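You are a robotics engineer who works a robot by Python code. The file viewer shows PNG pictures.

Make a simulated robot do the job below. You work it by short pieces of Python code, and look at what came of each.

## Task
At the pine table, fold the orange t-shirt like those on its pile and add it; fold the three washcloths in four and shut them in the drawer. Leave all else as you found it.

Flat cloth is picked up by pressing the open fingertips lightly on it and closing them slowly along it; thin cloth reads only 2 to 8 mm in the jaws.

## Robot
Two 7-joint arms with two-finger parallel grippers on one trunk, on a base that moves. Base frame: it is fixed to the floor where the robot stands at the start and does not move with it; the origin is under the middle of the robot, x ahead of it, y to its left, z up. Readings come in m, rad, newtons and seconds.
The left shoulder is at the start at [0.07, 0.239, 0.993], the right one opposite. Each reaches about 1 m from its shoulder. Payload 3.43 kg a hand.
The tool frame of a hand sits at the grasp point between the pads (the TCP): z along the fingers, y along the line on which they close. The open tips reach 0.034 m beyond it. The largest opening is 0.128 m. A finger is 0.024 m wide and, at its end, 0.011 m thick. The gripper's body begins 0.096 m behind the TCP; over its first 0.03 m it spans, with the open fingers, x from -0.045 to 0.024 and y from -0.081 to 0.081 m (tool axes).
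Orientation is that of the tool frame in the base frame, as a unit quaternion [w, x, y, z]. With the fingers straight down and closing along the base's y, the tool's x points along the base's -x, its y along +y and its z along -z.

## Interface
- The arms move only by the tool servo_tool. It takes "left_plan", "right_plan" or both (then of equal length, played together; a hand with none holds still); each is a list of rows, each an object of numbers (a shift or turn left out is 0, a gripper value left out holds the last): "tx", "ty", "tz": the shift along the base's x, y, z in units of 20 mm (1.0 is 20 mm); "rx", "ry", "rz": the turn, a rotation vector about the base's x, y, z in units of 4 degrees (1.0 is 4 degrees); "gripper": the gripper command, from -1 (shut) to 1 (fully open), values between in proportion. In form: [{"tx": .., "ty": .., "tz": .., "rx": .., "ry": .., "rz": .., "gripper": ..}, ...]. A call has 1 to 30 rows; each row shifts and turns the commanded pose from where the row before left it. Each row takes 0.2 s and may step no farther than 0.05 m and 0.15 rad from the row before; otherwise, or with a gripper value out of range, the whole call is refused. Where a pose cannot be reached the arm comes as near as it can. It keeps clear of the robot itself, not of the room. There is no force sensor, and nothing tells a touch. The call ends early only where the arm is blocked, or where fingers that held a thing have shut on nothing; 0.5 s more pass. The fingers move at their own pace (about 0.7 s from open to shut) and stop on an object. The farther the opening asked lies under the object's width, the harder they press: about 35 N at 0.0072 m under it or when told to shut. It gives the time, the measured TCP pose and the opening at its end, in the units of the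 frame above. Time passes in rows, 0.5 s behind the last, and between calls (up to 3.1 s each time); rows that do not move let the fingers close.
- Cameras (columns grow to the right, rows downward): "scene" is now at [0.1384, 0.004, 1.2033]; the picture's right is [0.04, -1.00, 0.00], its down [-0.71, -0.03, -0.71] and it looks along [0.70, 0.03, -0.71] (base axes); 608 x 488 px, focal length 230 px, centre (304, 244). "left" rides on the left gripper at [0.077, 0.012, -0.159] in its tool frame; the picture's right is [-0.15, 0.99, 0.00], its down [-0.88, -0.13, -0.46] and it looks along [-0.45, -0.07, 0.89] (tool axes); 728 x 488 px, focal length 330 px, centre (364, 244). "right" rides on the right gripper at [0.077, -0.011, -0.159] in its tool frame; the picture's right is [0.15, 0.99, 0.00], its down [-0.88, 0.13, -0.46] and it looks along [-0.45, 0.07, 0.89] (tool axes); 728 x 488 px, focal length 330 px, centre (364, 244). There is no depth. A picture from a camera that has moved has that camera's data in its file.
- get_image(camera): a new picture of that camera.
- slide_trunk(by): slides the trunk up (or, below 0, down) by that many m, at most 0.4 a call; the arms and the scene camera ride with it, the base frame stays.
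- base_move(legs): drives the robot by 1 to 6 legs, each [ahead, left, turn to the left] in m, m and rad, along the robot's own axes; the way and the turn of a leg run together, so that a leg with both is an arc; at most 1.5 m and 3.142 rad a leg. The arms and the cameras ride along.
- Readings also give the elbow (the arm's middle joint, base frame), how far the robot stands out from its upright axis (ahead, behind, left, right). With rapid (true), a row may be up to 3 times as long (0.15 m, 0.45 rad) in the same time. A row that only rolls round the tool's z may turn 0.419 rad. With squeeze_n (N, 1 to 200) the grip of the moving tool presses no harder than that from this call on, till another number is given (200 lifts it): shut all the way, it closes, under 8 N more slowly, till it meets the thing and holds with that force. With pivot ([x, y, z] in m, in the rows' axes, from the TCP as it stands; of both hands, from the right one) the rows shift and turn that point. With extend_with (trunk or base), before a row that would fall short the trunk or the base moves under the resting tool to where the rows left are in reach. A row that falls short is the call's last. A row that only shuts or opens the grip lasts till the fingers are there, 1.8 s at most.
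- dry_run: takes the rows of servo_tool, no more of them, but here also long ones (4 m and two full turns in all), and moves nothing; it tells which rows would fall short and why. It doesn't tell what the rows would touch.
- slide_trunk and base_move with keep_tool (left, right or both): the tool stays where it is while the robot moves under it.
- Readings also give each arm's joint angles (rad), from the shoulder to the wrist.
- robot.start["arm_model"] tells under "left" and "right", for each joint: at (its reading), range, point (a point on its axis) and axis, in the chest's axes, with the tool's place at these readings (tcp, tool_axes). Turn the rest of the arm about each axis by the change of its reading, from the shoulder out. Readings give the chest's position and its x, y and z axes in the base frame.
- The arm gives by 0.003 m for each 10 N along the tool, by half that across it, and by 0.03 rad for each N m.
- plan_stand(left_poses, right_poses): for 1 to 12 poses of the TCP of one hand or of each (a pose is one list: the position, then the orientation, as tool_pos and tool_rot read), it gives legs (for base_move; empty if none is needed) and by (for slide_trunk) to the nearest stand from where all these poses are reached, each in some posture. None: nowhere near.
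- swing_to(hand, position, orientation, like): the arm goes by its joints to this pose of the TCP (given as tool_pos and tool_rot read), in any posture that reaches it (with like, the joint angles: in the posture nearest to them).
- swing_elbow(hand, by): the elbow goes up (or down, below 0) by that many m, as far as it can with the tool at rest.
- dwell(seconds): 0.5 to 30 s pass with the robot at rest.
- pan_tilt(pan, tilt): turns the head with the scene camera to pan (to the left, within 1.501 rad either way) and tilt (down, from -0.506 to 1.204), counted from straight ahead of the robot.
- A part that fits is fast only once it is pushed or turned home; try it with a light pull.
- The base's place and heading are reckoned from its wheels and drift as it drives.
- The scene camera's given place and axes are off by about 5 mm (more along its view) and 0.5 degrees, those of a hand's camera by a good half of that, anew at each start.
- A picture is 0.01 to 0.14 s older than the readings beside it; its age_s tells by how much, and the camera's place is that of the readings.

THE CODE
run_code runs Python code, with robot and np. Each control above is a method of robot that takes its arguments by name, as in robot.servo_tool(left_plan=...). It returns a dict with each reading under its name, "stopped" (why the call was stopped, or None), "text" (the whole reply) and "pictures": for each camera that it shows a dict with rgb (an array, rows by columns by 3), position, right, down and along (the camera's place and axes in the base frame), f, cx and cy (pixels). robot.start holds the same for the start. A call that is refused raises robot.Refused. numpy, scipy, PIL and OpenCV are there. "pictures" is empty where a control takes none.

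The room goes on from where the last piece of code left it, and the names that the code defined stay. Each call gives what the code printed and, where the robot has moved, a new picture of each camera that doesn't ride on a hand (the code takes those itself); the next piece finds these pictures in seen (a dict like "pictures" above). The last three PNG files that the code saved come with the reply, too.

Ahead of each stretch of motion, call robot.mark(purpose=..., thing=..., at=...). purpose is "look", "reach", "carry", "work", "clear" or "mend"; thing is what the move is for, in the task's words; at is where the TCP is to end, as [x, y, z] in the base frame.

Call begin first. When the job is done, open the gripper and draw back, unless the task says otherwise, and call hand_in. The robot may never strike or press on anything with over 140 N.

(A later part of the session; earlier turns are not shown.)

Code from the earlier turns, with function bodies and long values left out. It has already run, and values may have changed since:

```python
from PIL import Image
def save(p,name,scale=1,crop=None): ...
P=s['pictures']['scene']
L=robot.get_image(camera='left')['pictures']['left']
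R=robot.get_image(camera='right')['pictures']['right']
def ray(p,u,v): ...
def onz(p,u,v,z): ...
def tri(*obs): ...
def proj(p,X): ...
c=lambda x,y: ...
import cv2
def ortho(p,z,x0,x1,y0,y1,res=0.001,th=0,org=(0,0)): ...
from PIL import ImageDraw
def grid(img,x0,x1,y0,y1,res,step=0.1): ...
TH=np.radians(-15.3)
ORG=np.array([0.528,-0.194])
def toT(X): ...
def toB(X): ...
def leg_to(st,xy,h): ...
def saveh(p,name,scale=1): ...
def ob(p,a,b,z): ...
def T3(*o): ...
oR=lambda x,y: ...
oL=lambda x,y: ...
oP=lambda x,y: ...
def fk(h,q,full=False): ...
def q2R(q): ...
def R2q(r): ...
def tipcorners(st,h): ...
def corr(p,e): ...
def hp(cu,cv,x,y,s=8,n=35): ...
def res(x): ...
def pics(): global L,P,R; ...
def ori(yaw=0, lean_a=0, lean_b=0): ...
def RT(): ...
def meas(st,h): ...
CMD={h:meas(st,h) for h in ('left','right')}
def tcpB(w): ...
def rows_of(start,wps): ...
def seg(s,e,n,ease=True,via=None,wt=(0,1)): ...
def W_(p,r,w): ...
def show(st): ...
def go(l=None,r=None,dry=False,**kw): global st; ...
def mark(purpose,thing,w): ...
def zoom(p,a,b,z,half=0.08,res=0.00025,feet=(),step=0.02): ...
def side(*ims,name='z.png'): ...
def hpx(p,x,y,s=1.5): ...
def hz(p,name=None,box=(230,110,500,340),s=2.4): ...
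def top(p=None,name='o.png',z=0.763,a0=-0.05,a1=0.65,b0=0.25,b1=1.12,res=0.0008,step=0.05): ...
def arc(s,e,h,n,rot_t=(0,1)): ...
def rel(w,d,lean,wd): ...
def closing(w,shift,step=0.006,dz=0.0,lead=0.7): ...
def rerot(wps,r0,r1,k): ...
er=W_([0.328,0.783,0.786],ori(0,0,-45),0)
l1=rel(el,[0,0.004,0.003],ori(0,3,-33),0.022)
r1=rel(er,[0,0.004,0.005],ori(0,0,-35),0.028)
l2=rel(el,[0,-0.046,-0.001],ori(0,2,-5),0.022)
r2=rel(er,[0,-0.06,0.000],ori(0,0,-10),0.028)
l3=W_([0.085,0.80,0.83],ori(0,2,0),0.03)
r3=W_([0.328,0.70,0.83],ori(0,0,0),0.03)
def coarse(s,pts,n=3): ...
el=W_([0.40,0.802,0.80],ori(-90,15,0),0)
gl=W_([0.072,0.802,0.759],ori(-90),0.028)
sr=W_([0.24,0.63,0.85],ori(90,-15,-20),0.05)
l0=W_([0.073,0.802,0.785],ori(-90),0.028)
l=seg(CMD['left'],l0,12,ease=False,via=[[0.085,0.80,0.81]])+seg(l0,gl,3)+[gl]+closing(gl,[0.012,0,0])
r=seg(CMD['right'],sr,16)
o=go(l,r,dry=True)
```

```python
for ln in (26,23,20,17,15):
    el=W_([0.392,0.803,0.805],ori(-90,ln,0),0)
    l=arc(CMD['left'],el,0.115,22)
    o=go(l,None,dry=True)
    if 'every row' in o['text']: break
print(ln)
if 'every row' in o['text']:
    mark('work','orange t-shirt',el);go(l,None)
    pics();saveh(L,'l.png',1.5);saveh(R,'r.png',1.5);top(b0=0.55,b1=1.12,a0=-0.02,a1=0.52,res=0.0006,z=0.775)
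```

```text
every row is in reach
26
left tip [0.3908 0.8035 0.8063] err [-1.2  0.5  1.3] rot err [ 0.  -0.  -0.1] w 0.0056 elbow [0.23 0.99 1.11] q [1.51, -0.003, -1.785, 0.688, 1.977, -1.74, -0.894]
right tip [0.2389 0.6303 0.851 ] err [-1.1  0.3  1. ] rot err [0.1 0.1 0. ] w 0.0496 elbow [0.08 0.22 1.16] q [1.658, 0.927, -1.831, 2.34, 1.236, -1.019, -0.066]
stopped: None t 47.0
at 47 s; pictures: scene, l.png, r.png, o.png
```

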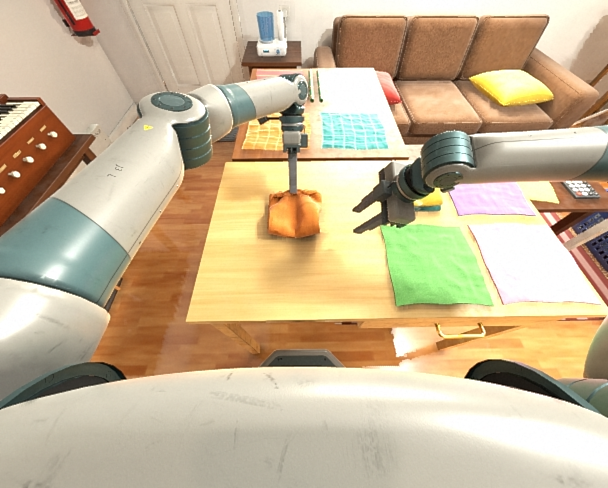

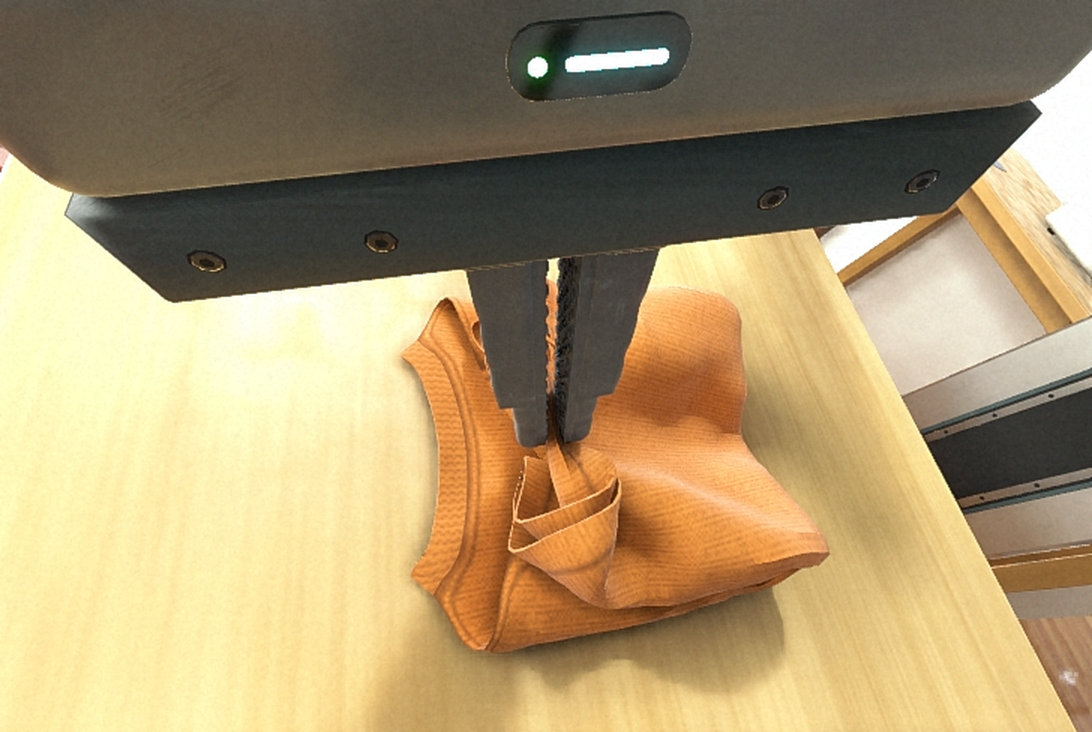

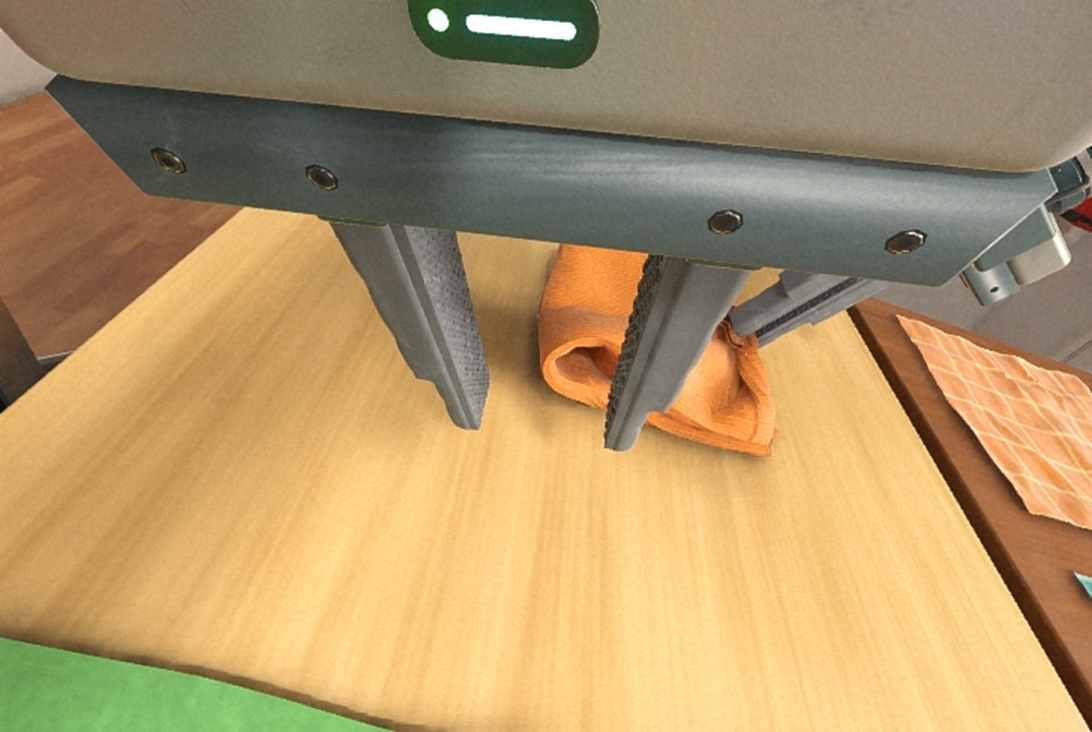

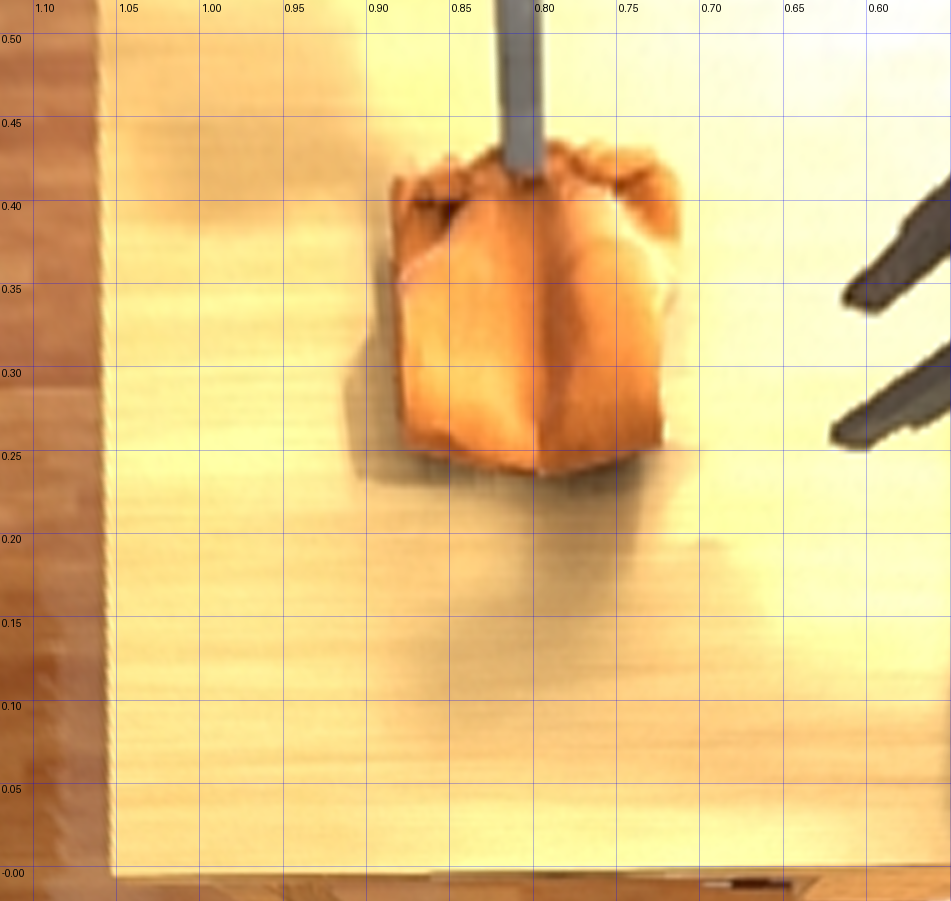

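```python
l0=W_([0.397,0.803,0.793],ori(-90,26,0),0)
l1=W_([0.394,0.803,0.794],ori(-90,22,0),0.026)
l2=W_([0.455,0.803,0.787],ori(-90,3,0),0.026)
l3=W_([0.46,0.803,0.82],ori(-90,0,0),0.026)
l=seg(el,l0,2)+seg(l0,l1,3,wt=(0,0.6))+seg(l1,l2,7)+seg(l2,l3,3)
o=go(l,None,dry=True)
if 'every row' in o['text']:
    mark('clear','orange t-shirt',l3);go(l,None)
    pics();saveh(L,'l.png',1.5);saveh(R,'r.png',1.5);top(b0=0.55,b1=1.12,a0=-0.02,a1=0.52,res=0.0006,z=0.775)
```

```text
every row is in reach
left tip [0.4585 0.803  0.8208] err [-1.5  0.   0.8] rot err [ 0.3 -0.1  0. ] w 0.0263 elbow [0.23 1.05 1.16] q [1.635, 0.131, -1.866, 1.082, 1.759, -1.351, -0.653]
right tip [0.2389 0.6303 0.8511] err [-1.1  0.3  1.1] rot err [0.1 0.1 0. ] w 0.0496 elbow [0.08 0.22 1.16] q [1.658, 0.929, -1.831, 2.34, 1.237, -1.019, -0.066]
stopped: None t 50.5
at 51 s; pictures: scene, l.png, r.png, o.png
```

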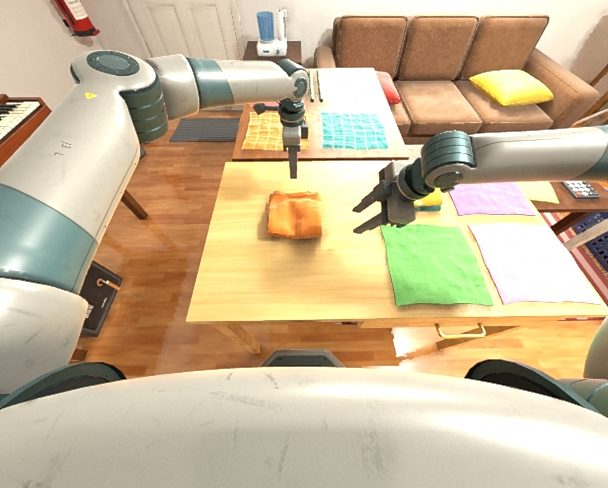

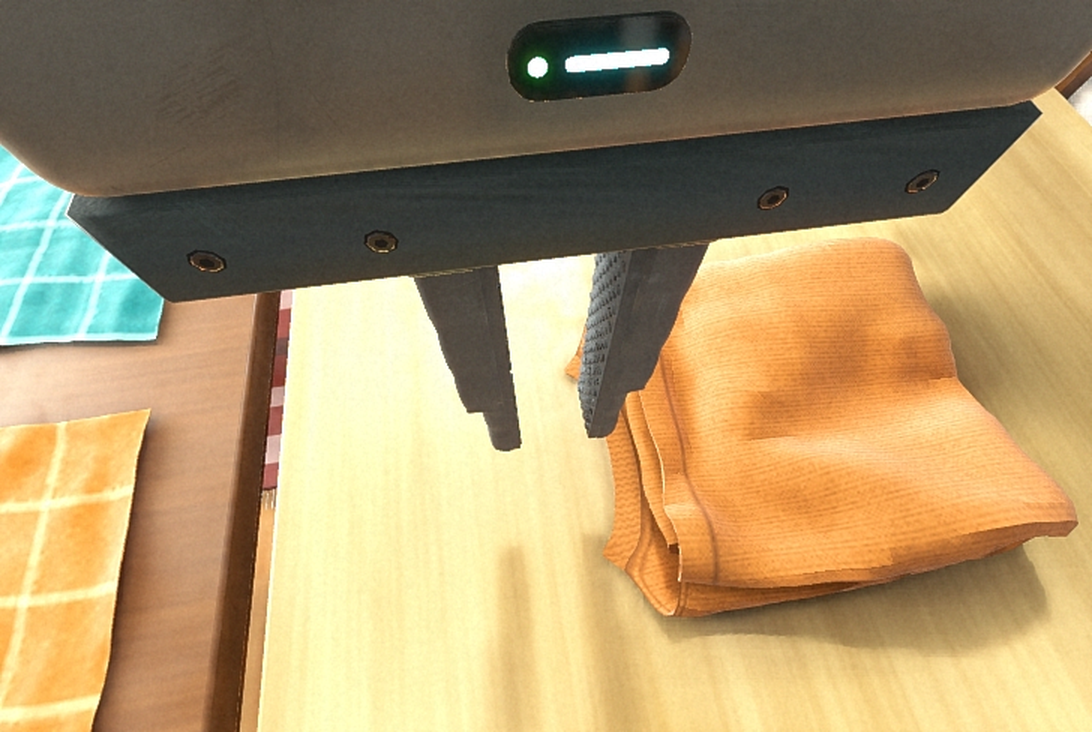

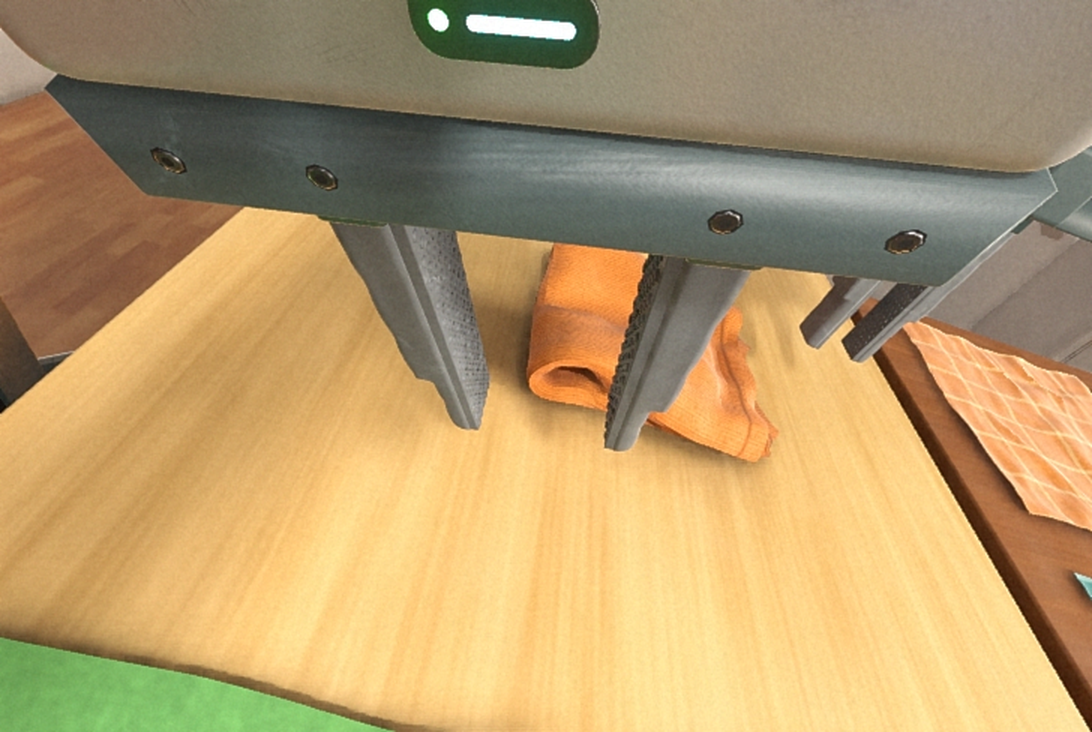

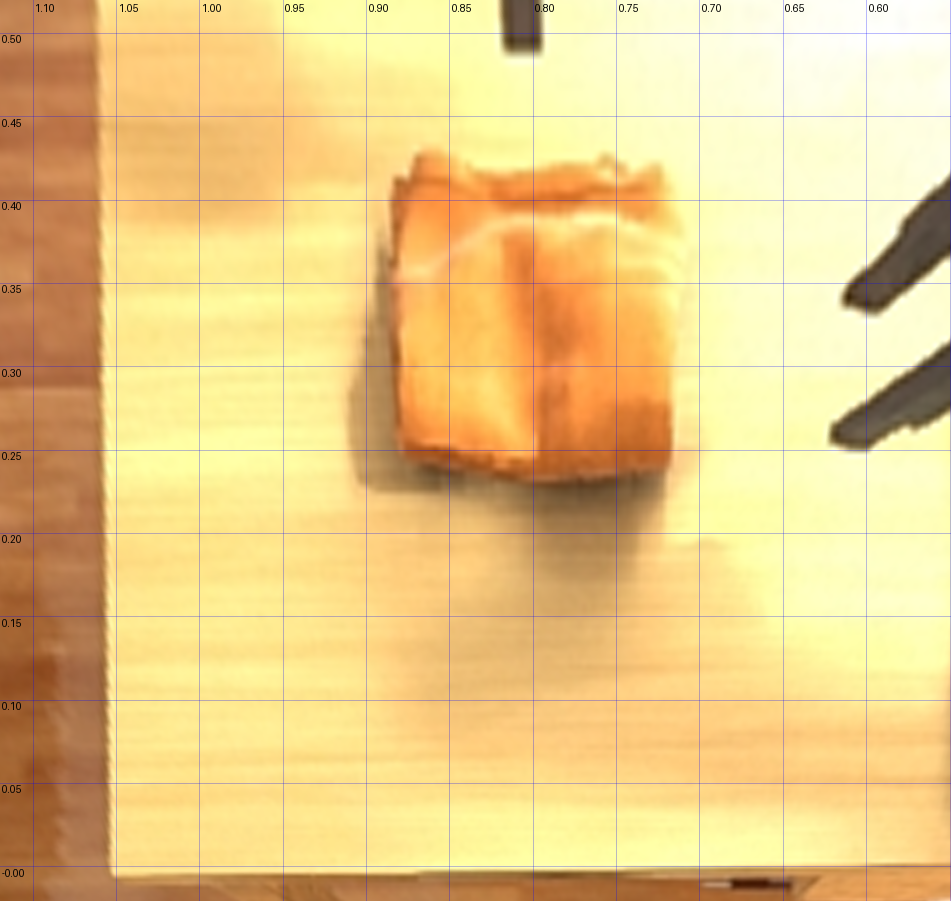

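```python
oP2=lambda x,y: ob(P,0.52-y*0.0006,1.12-x*0.0006,0.775)
print('fold centre',T3(hpx(L,957,378),oP2(540,462)))
print('fold left',T3(hpx(L,1075,525),oP2(405,445)))
print('fold right',T3(hpx(R,529,378),oP2(670,462)))
print('top right',T3(hpx(R,570,360),oP2(670,410)))
def vplane(p,b,a0,a1,z0,z1,res=0.0003):
    A,Z=np.meshgrid(np.arange(a0,a1,res),np.arange(z1,z0,-res));cs,sn=np.cos(TH),np.sin(TH)
    pts=np.stack([ORG[0]+cs*A-sn*b,ORG[1]+sn*A+cs*b,Z],-1);u,v=proj(p,pts)
    im=Image.fromarray(cv2.remap(p['rgb'],(u-.5).astype(np.float32),(v-.5).astype(np.float32),cv2.INTER_CUBIC));d=ImageDraw.Draw(im,'RGBA')
    for a in np.arange(np.ceil(a0/0.02)*0.02,a1,0.02): x=(a-a0)/res;d.line([(x,0),(x,im.height)],fill=(0,0,255,70));d.text((x+2,2),f'{a:.2f}',fill='black')
    for z in np.arange(np.ceil(z0/0.01)*0.01,z1,0.01): y=(z1-z)/res;d.line([(0,y),(im.width,y)],fill=(0,0,255,70));d.text((2,y),f'{z:.2f}',fill='black')
    return im
vplane(R,0.722,0.18,0.48,0.73,0.87).save('v.png');vplane(L,0.88,0.18,0.48,0.73,0.87).save('v2.png')
```

```text
fold centre (array([0.2402, 0.7964, 0.7785]), array([0.0006, 0.0006]))
fold left (array([0.2404, 0.8742, 0.7928]), array([0.0004, 0.0004]))
fold right (array([0.2405, 0.7185, 0.779 ]), array([0.0004, 0.0004]))
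top right (array([0.2586, 0.721 , 0.7996]), array([0.0025, 0.0025]))
at 51 s; pictures: v.png, v2.png
```

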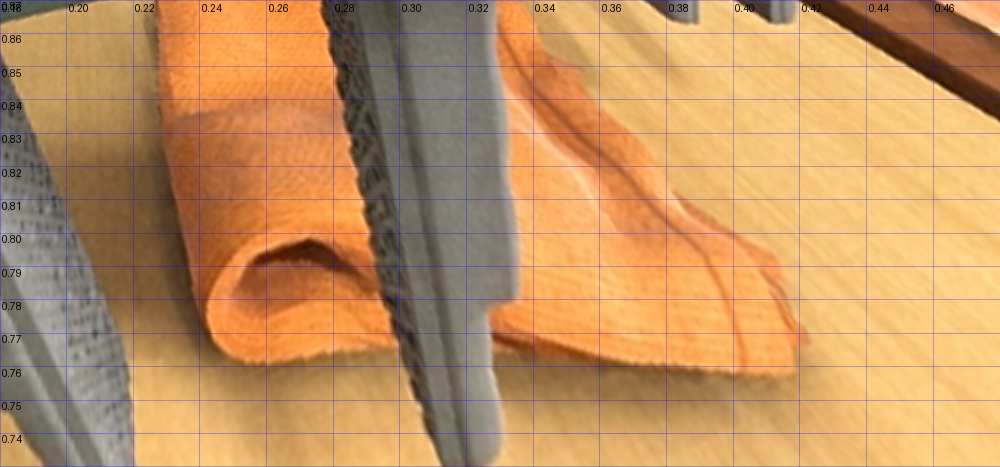

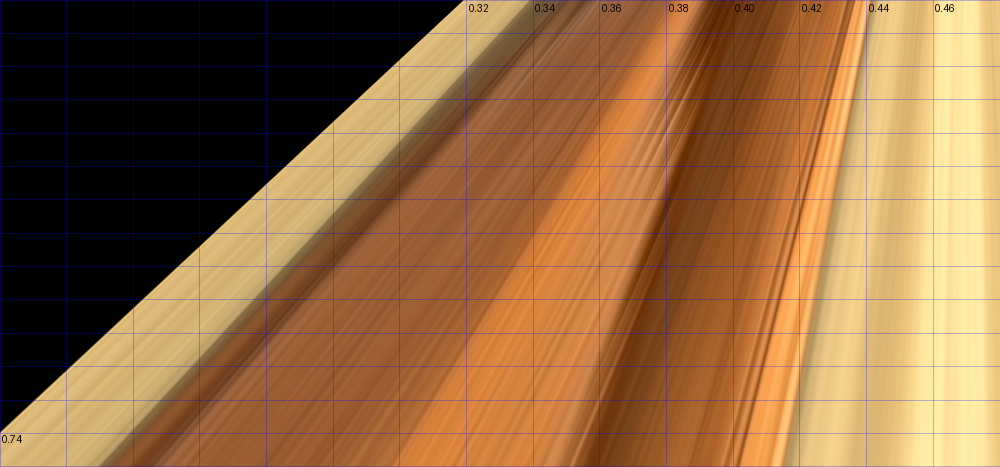

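```python
pl=W_([0.365,0.803,0.773],ori(-90,0,0),0.014)
l=seg(CMD['left'],pl,12,via=[[0.38,0.803,0.835],[0.365,0.803,0.82]])
s0=W_([0.228,0.799,0.797],ori(90,-65,0),0.06)
r=seg(CMD['right'],s0,18,via=[[0.24,0.76,0.86],[0.215,0.799,0.825]])
o=go(l,r,dry=True)
if 'every row' in o['text']:
    mark('reach','orange t-shirt',s0);go(l,r)
    pics();saveh(L,'l.png',1.5);saveh(R,'r.png',1.5);vplane(R,0.799,0.14,0.44,0.73,0.87).save('v.png')
```

```text
every row is in reach
left tip [0.3644 0.803  0.7747] err [-0.6  0.   1.7] rot err [ 0.1 -0.2  0. ] w 0.0143 elbow [0.22 1.09 1.16] q [1.634, 0.236, -1.936, 1.499, 1.653, -1.227, -0.337]
right tip [0.2268 0.7994 0.7981] err [-1.2  0.4  1.1] rot err [0.  0.2 0.2] w 0.0587 elbow [0.21 0.67 1.12] q [1.583, -0.25, -2.414, 2.281, 0.529, -2.023, 1.199]
stopped: None t 55.3
at 56 s; pictures: scene, l.png, r.png, v.png
```

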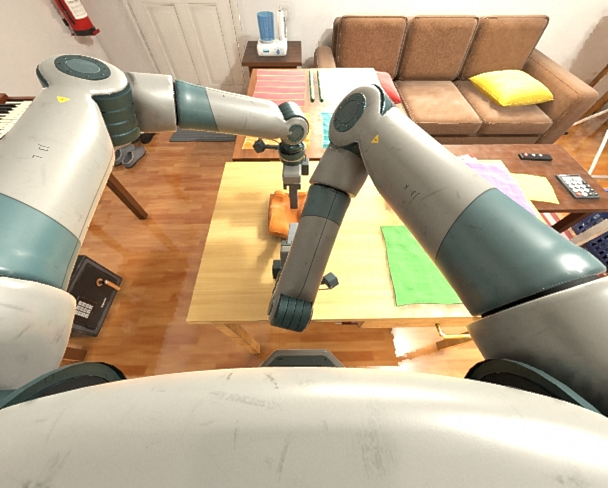

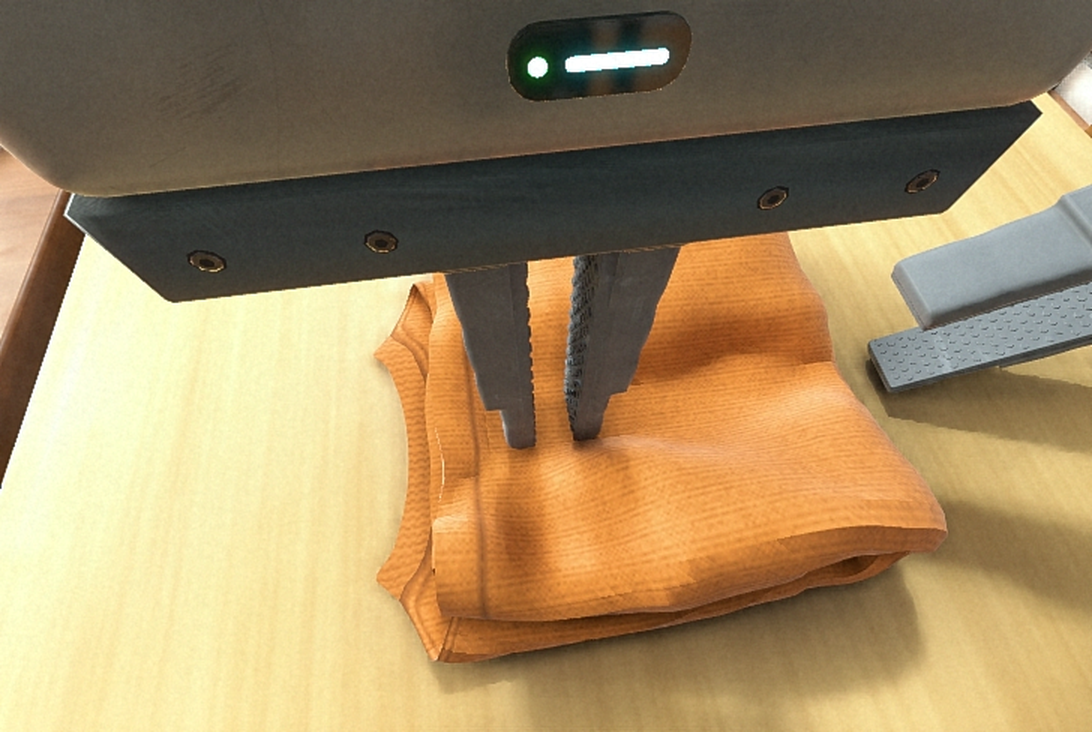

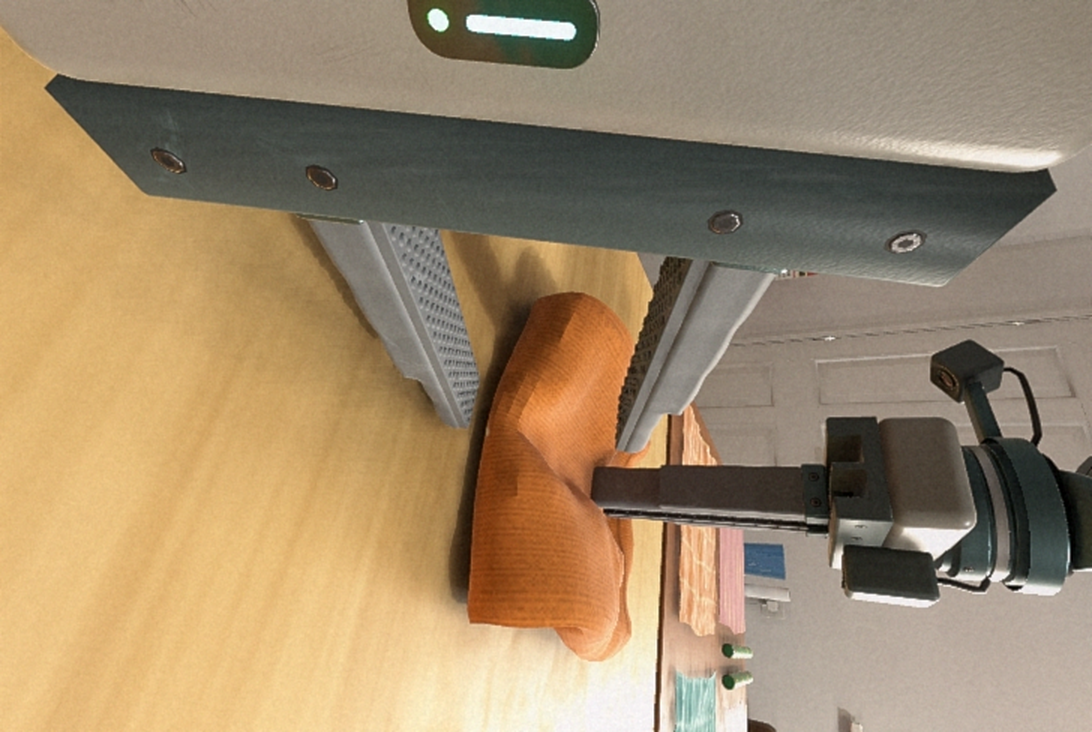

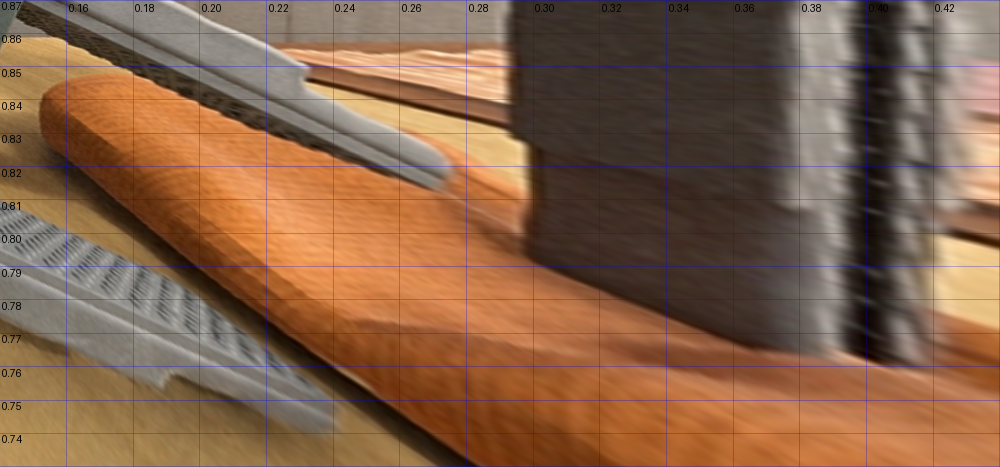

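```python
s1=W_([0.240,0.799,0.7945],ori(90,-65,0),0.06);s2=W_([0.292,0.799,0.7945],ori(90,-65,0),0.06)
r=seg(s0,s1,2,ease=False)+seg(s1,s2,8,ease=False)
o=go(None,r,dry=True)
if 'every row' in o['text']:
    mark('reach','orange t-shirt',s2);go(None,r)
    pics();saveh(L,'l.png',1.5);saveh(R,'r.png',1.5)
```

```text
every row is in reach
left tip [0.3642 0.8027 0.775 ] err [-0.8 -0.3  2. ] rot err [ 0.  -0.3  0. ] w 0.0143 elbow [0.22 1.09 1.16] q [1.635, 0.236, -1.934, 1.499, 1.655, -1.229, -0.337]
right tip [0.2898 0.7997 0.7959] err [-2.2  0.7  1.4] rot err [-0.   0.4  0.3] w 0.0584 elbow [0.22 0.63 1.14] q [1.63, -0.145, -2.402, 2.176, 0.447, -1.848, 1.065]
stopped: None t 58.3
at 58 s; pictures: scene, l.png, r.png
```

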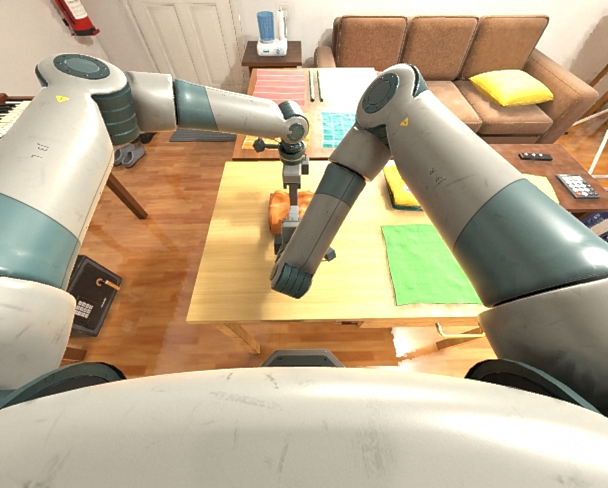

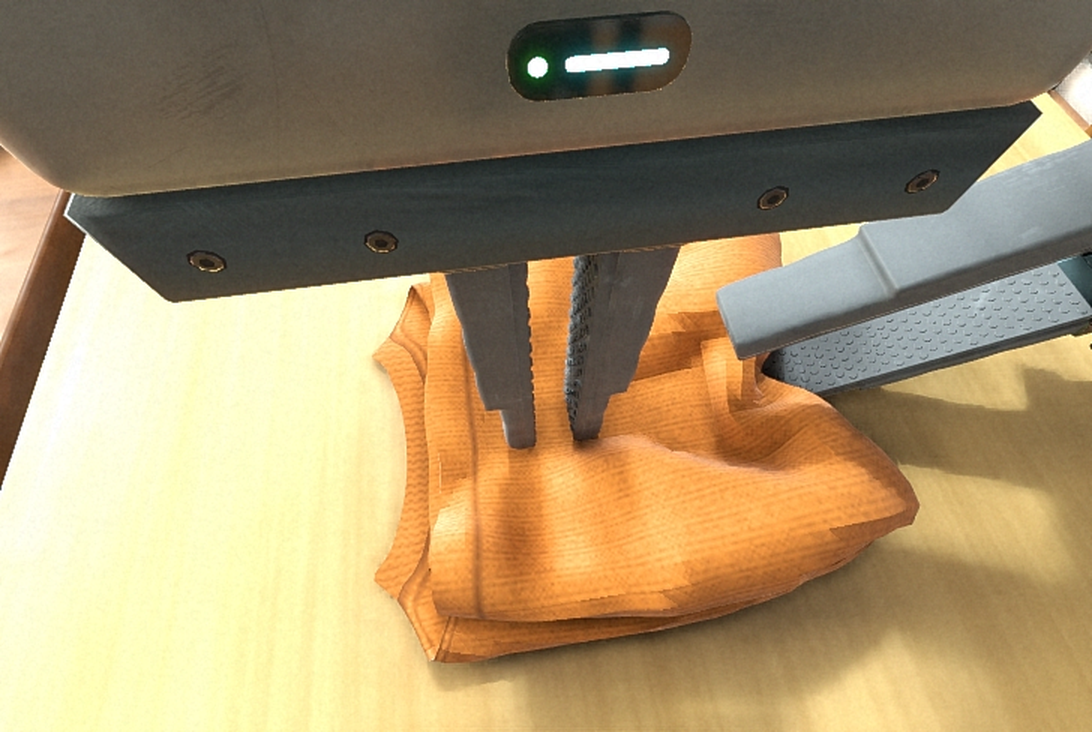

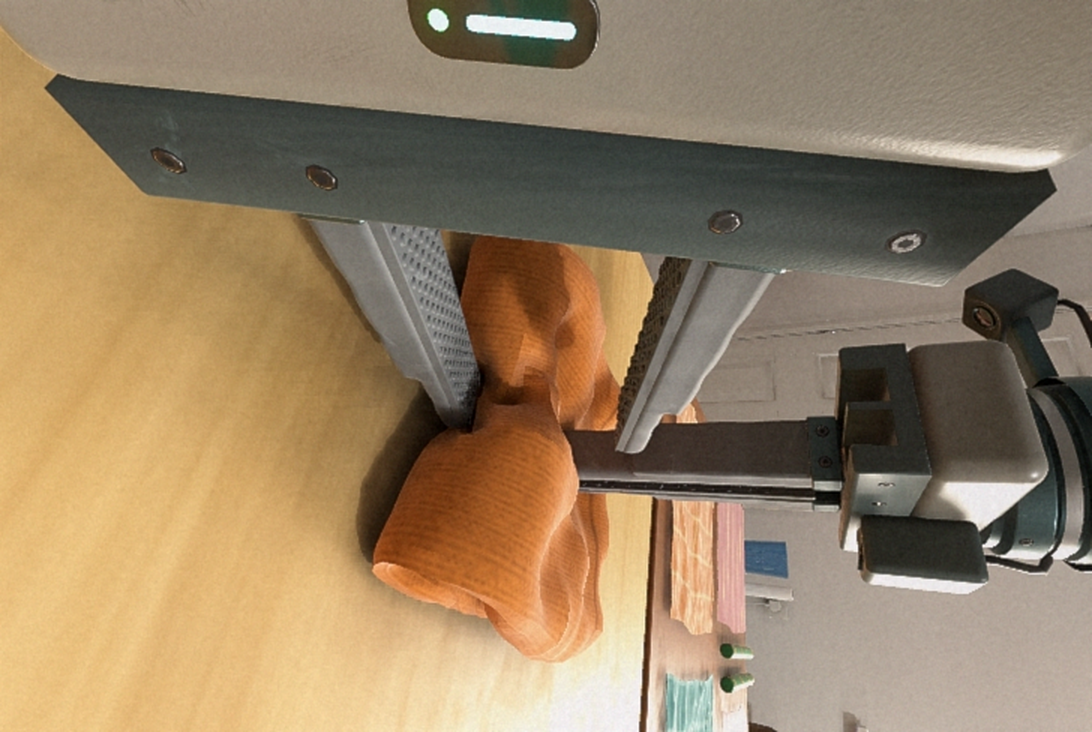

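```python
s3=W_([0.266,0.799,0.790],ori(90,-50,0),0.06)
r=seg(s2,s3,6)
o=go(None,r,dry=True)
if 'every row' in o['text']:
    mark('mend','orange t-shirt',s3);go(None,r)
    pics();saveh(L,'l.png',1.5);saveh(R,'r.png',1.5)
```

```text
every row is in reach
left tip [0.3644 0.803  0.7743] err [-0.6 -0.   1.3] rot err [ 0.  -0.3  0. ] w 0.0143 elbow [0.22 1.09 1.16] q [1.634, 0.236, -1.936, 1.499, 1.651, -1.225, -0.337]
right tip [0.265  0.799  0.7908] err [-1.   0.   0.8] rot err [ 0.  -0.1 -0.1] w 0.0585 elbow [0.23 0.59 1.17] q [1.684, -0.061, -2.272, 2.232, 0.623, -1.658, 0.974]
stopped: None t 60.1
at 60 s; pictures: scene, l.png, r.png
```

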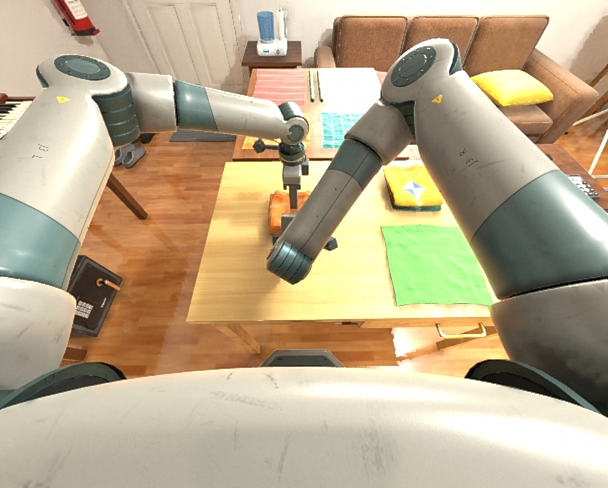

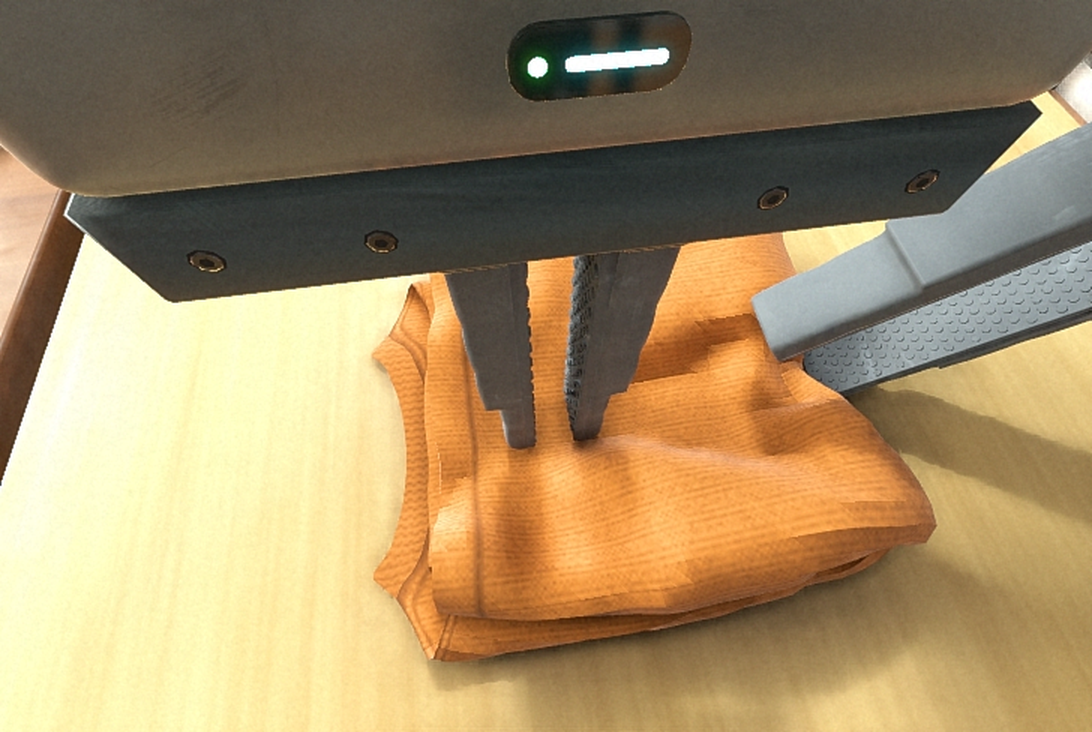

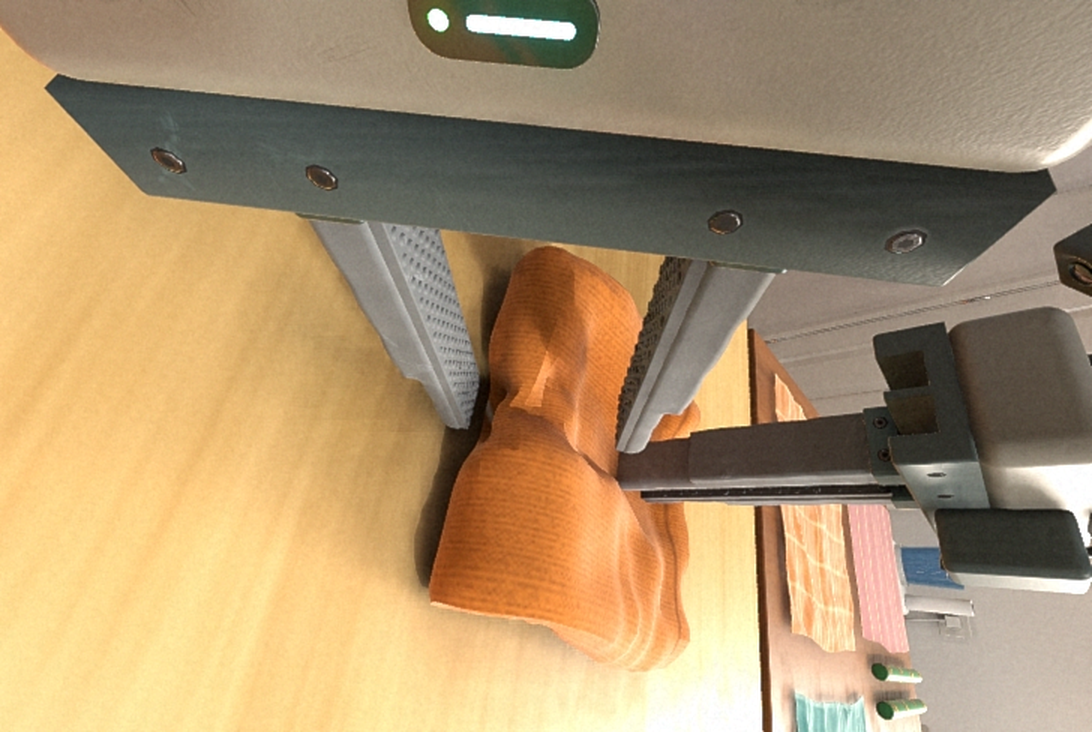

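```python
def crop_h(p,x0,y0,x1,y1,s):
    im=Image.fromarray(p['rgb']).rotate(180).crop((x0,y0,x1,y1)).resize(((x1-x0)*s,(y1-y0)*s),Image.BICUBIC);return im
def overlay(p,x0,y0,x1,y1,s,pts):
    im=crop_h(p,x0,y0,x1,y1,s);d=ImageDraw.Draw(im)
    for lab,X in pts:
        u,v=proj(p,toB(X));x=(728-u-x0)*s;y=(488-v-y0)*s;d.ellipse([x-3,y-3,x+3,y+3],fill='cyan');d.text((x+4,y),lab,fill='blue')
    return im
pts=[(f'{int(a*1000)},{int(z*1000)}',[a,0.799,z]) for a in (0.25,0.27) for z in (0.76,0.77,0.78,0.79,0.80)]
side(overlay(R,280,220,400,340,6,pts),overlay(L,470,190,590,310,6,pts))
```

```text
at 60 s; pictures: z.png
```

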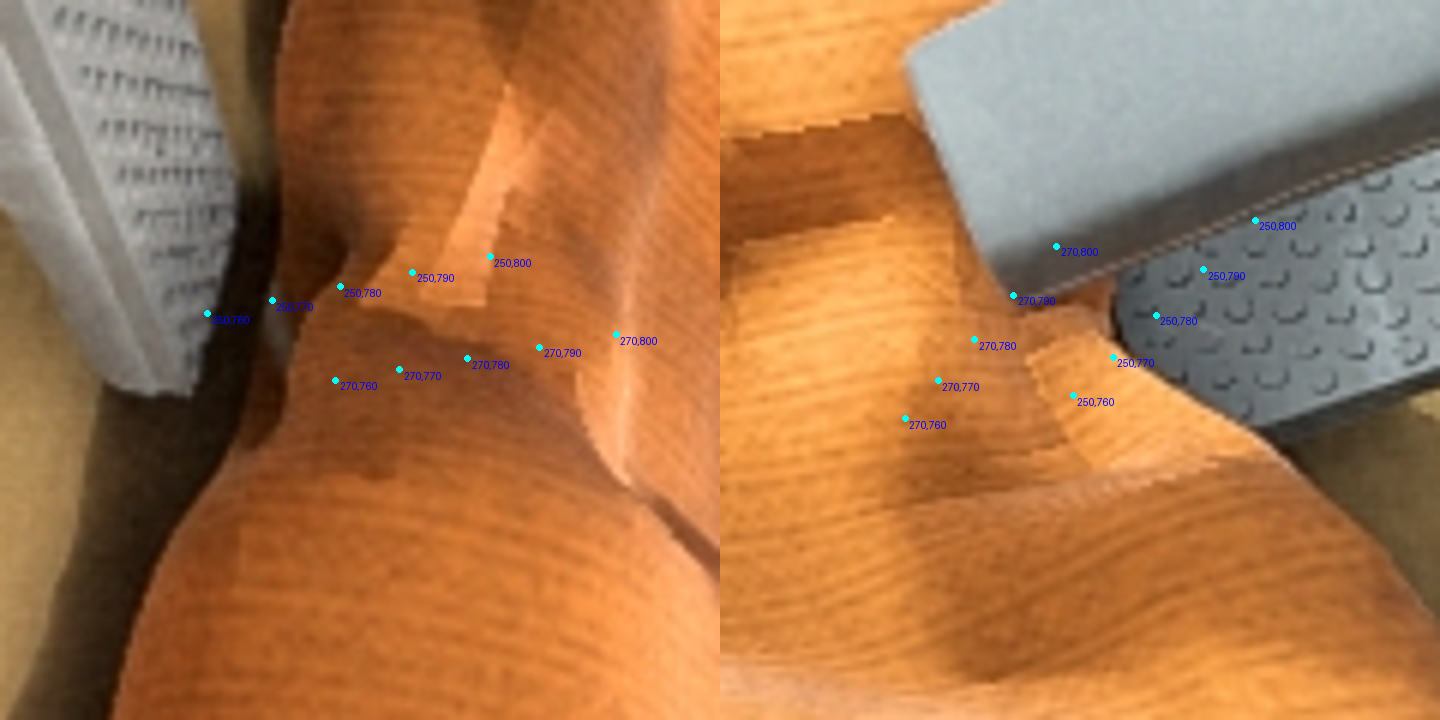

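```python
ph=np.radians(48);u_=np.array([np.cos(ph),0,np.sin(ph)])
s4=W_(np.array([0.262,0.799,0.7655])+0.03*u_,ori(90,-48,0),0.06)
r=seg(s3,s4,3)+closing(s4,-0.025*u_,step=0.008,lead=0.2)
o=go(None,r,dry=True)
if 'every row' in o['text']:
    mark('reach','orange t-shirt',r[-1]);go(None,r)
    pics();saveh(L,'l.png',1.5);saveh(R,'r.png',1.5)
```

```text
every row is in reach
left tip [0.3643 0.803  0.7741] err [-0.7 -0.   1.1] rot err [ 0.  -0.3  0. ] w 0.0143 elbow [0.22 1.09 1.16] q [1.634, 0.236, -1.936, 1.499, 1.653, -1.227, -0.337]
right tip [0.2652 0.7991 0.7704] err [-0.1  0.1  1.2] rot err [ 0.2 -0.4  0. ] w 0.0043 elbow [0.23 0.59 1.16] q [1.658, -0.054, -2.29, 2.206, 0.606, -1.618, 0.965]
stopped: None t 63.1
at 64 s; pictures: scene, l.png, r.png
```

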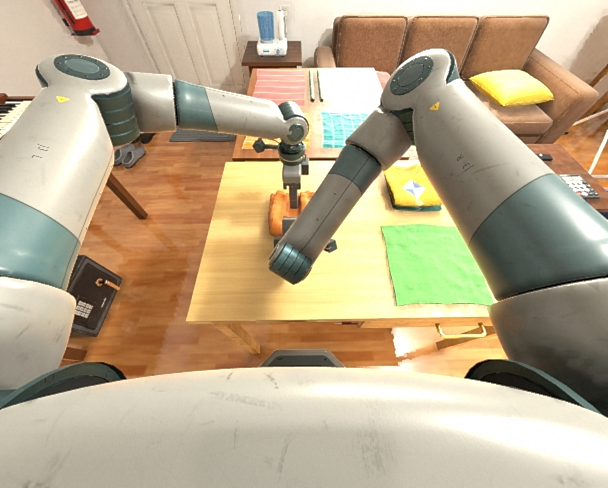

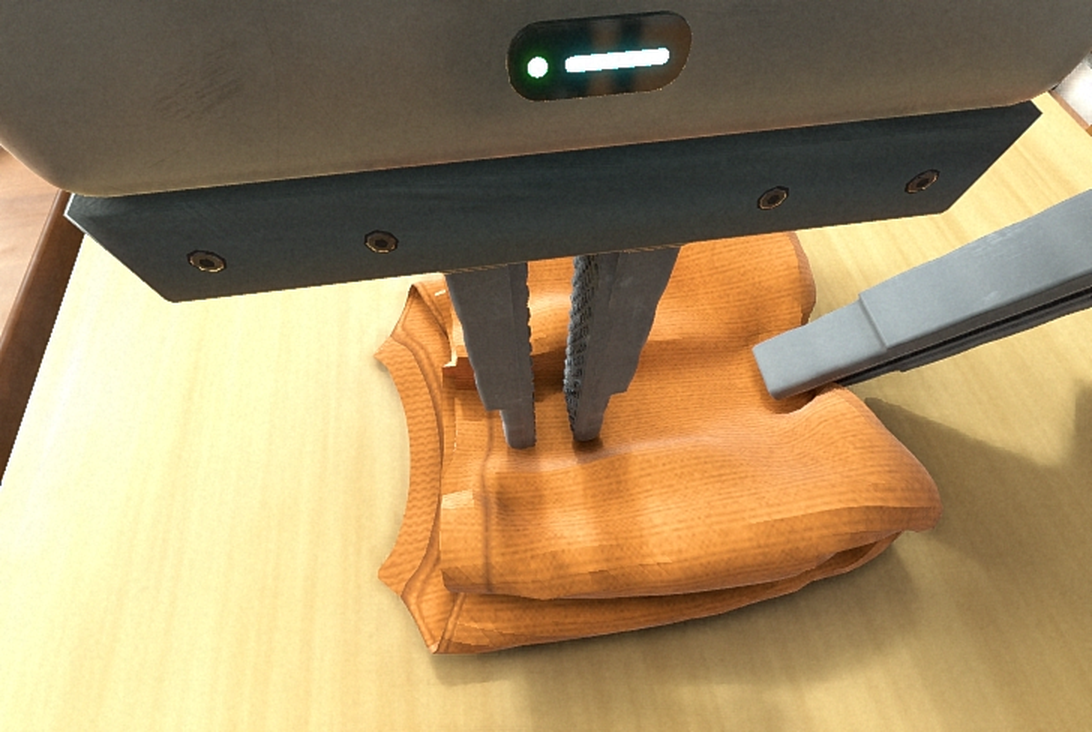

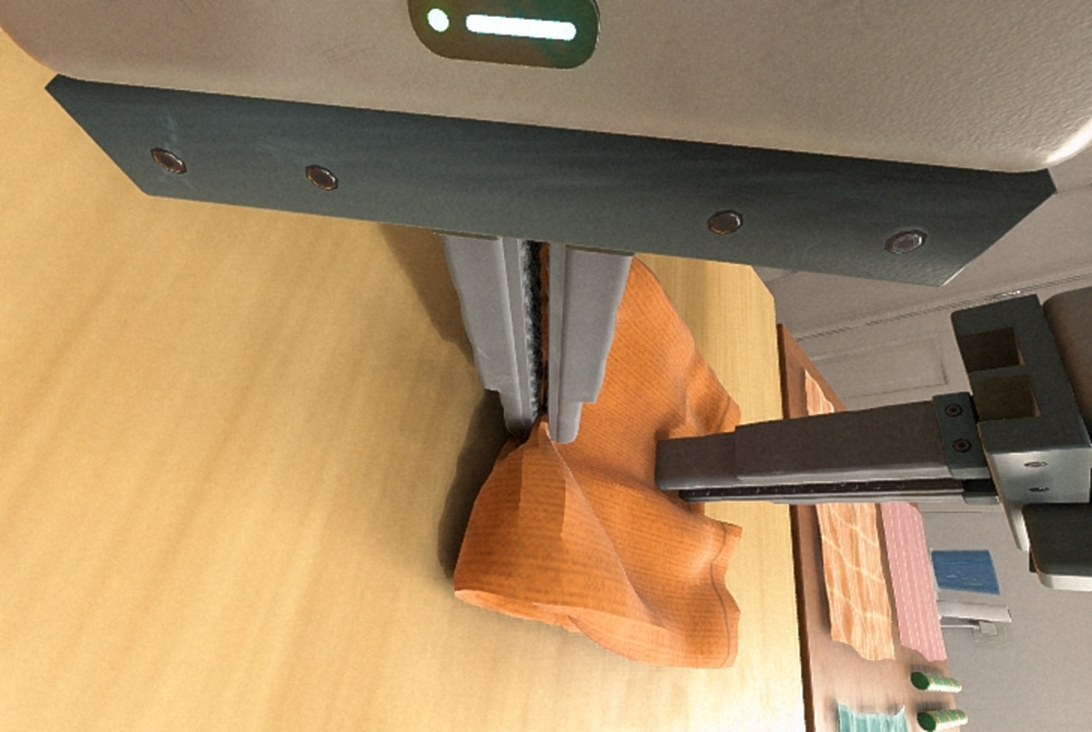

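```python
lc=W_([0.30,1.06,0.88],ori(-90,0,8),0.03)
l=seg(CMD['left'],lc,12,via=[[0.365,0.81,0.87],[0.35,0.9,0.88]])
h1=W_([0.385,0.77,0.99],ori(90,-6,0),0)
r=[CMD['right']]*4+seg(CMD['right'],h1,18,via=[[0.265,0.799,0.86],[0.36,0.799,0.93]])
o=go(l,r,dry=True)
if 'every row' in o['text']:
    mark('carry','orange t-shirt',h1);go(l,r)
    pics();saveh(L,'l.png',1.5);saveh(R,'r.png',1.5);save(P,'s.png',5,(220,70,460,250))
```

```text
every row is in reach
left tip [0.2995 1.0602 0.8809] err [-0.5  0.2  0.9] rot err [ 0.3 -0.3  0. ] w 0.0302 elbow [0.07 1.35 1.2 ] q [1.813, 0.934, -1.883, 1.913, 1.742, -1.299, -0.644]
right tip [0.3847 0.7701 0.991 ] err [-0.3  0.1  1. ] rot err [-0.   0.1  0. ] w 0.0042 elbow [0.2  0.47 1.3 ] q [1.965, 0.239, -1.854, 1.497, 1.869, -1.388, -0.375]
stopped: None t 69.0
at 70 s; pictures: scene, l.png, r.png, s.png
```

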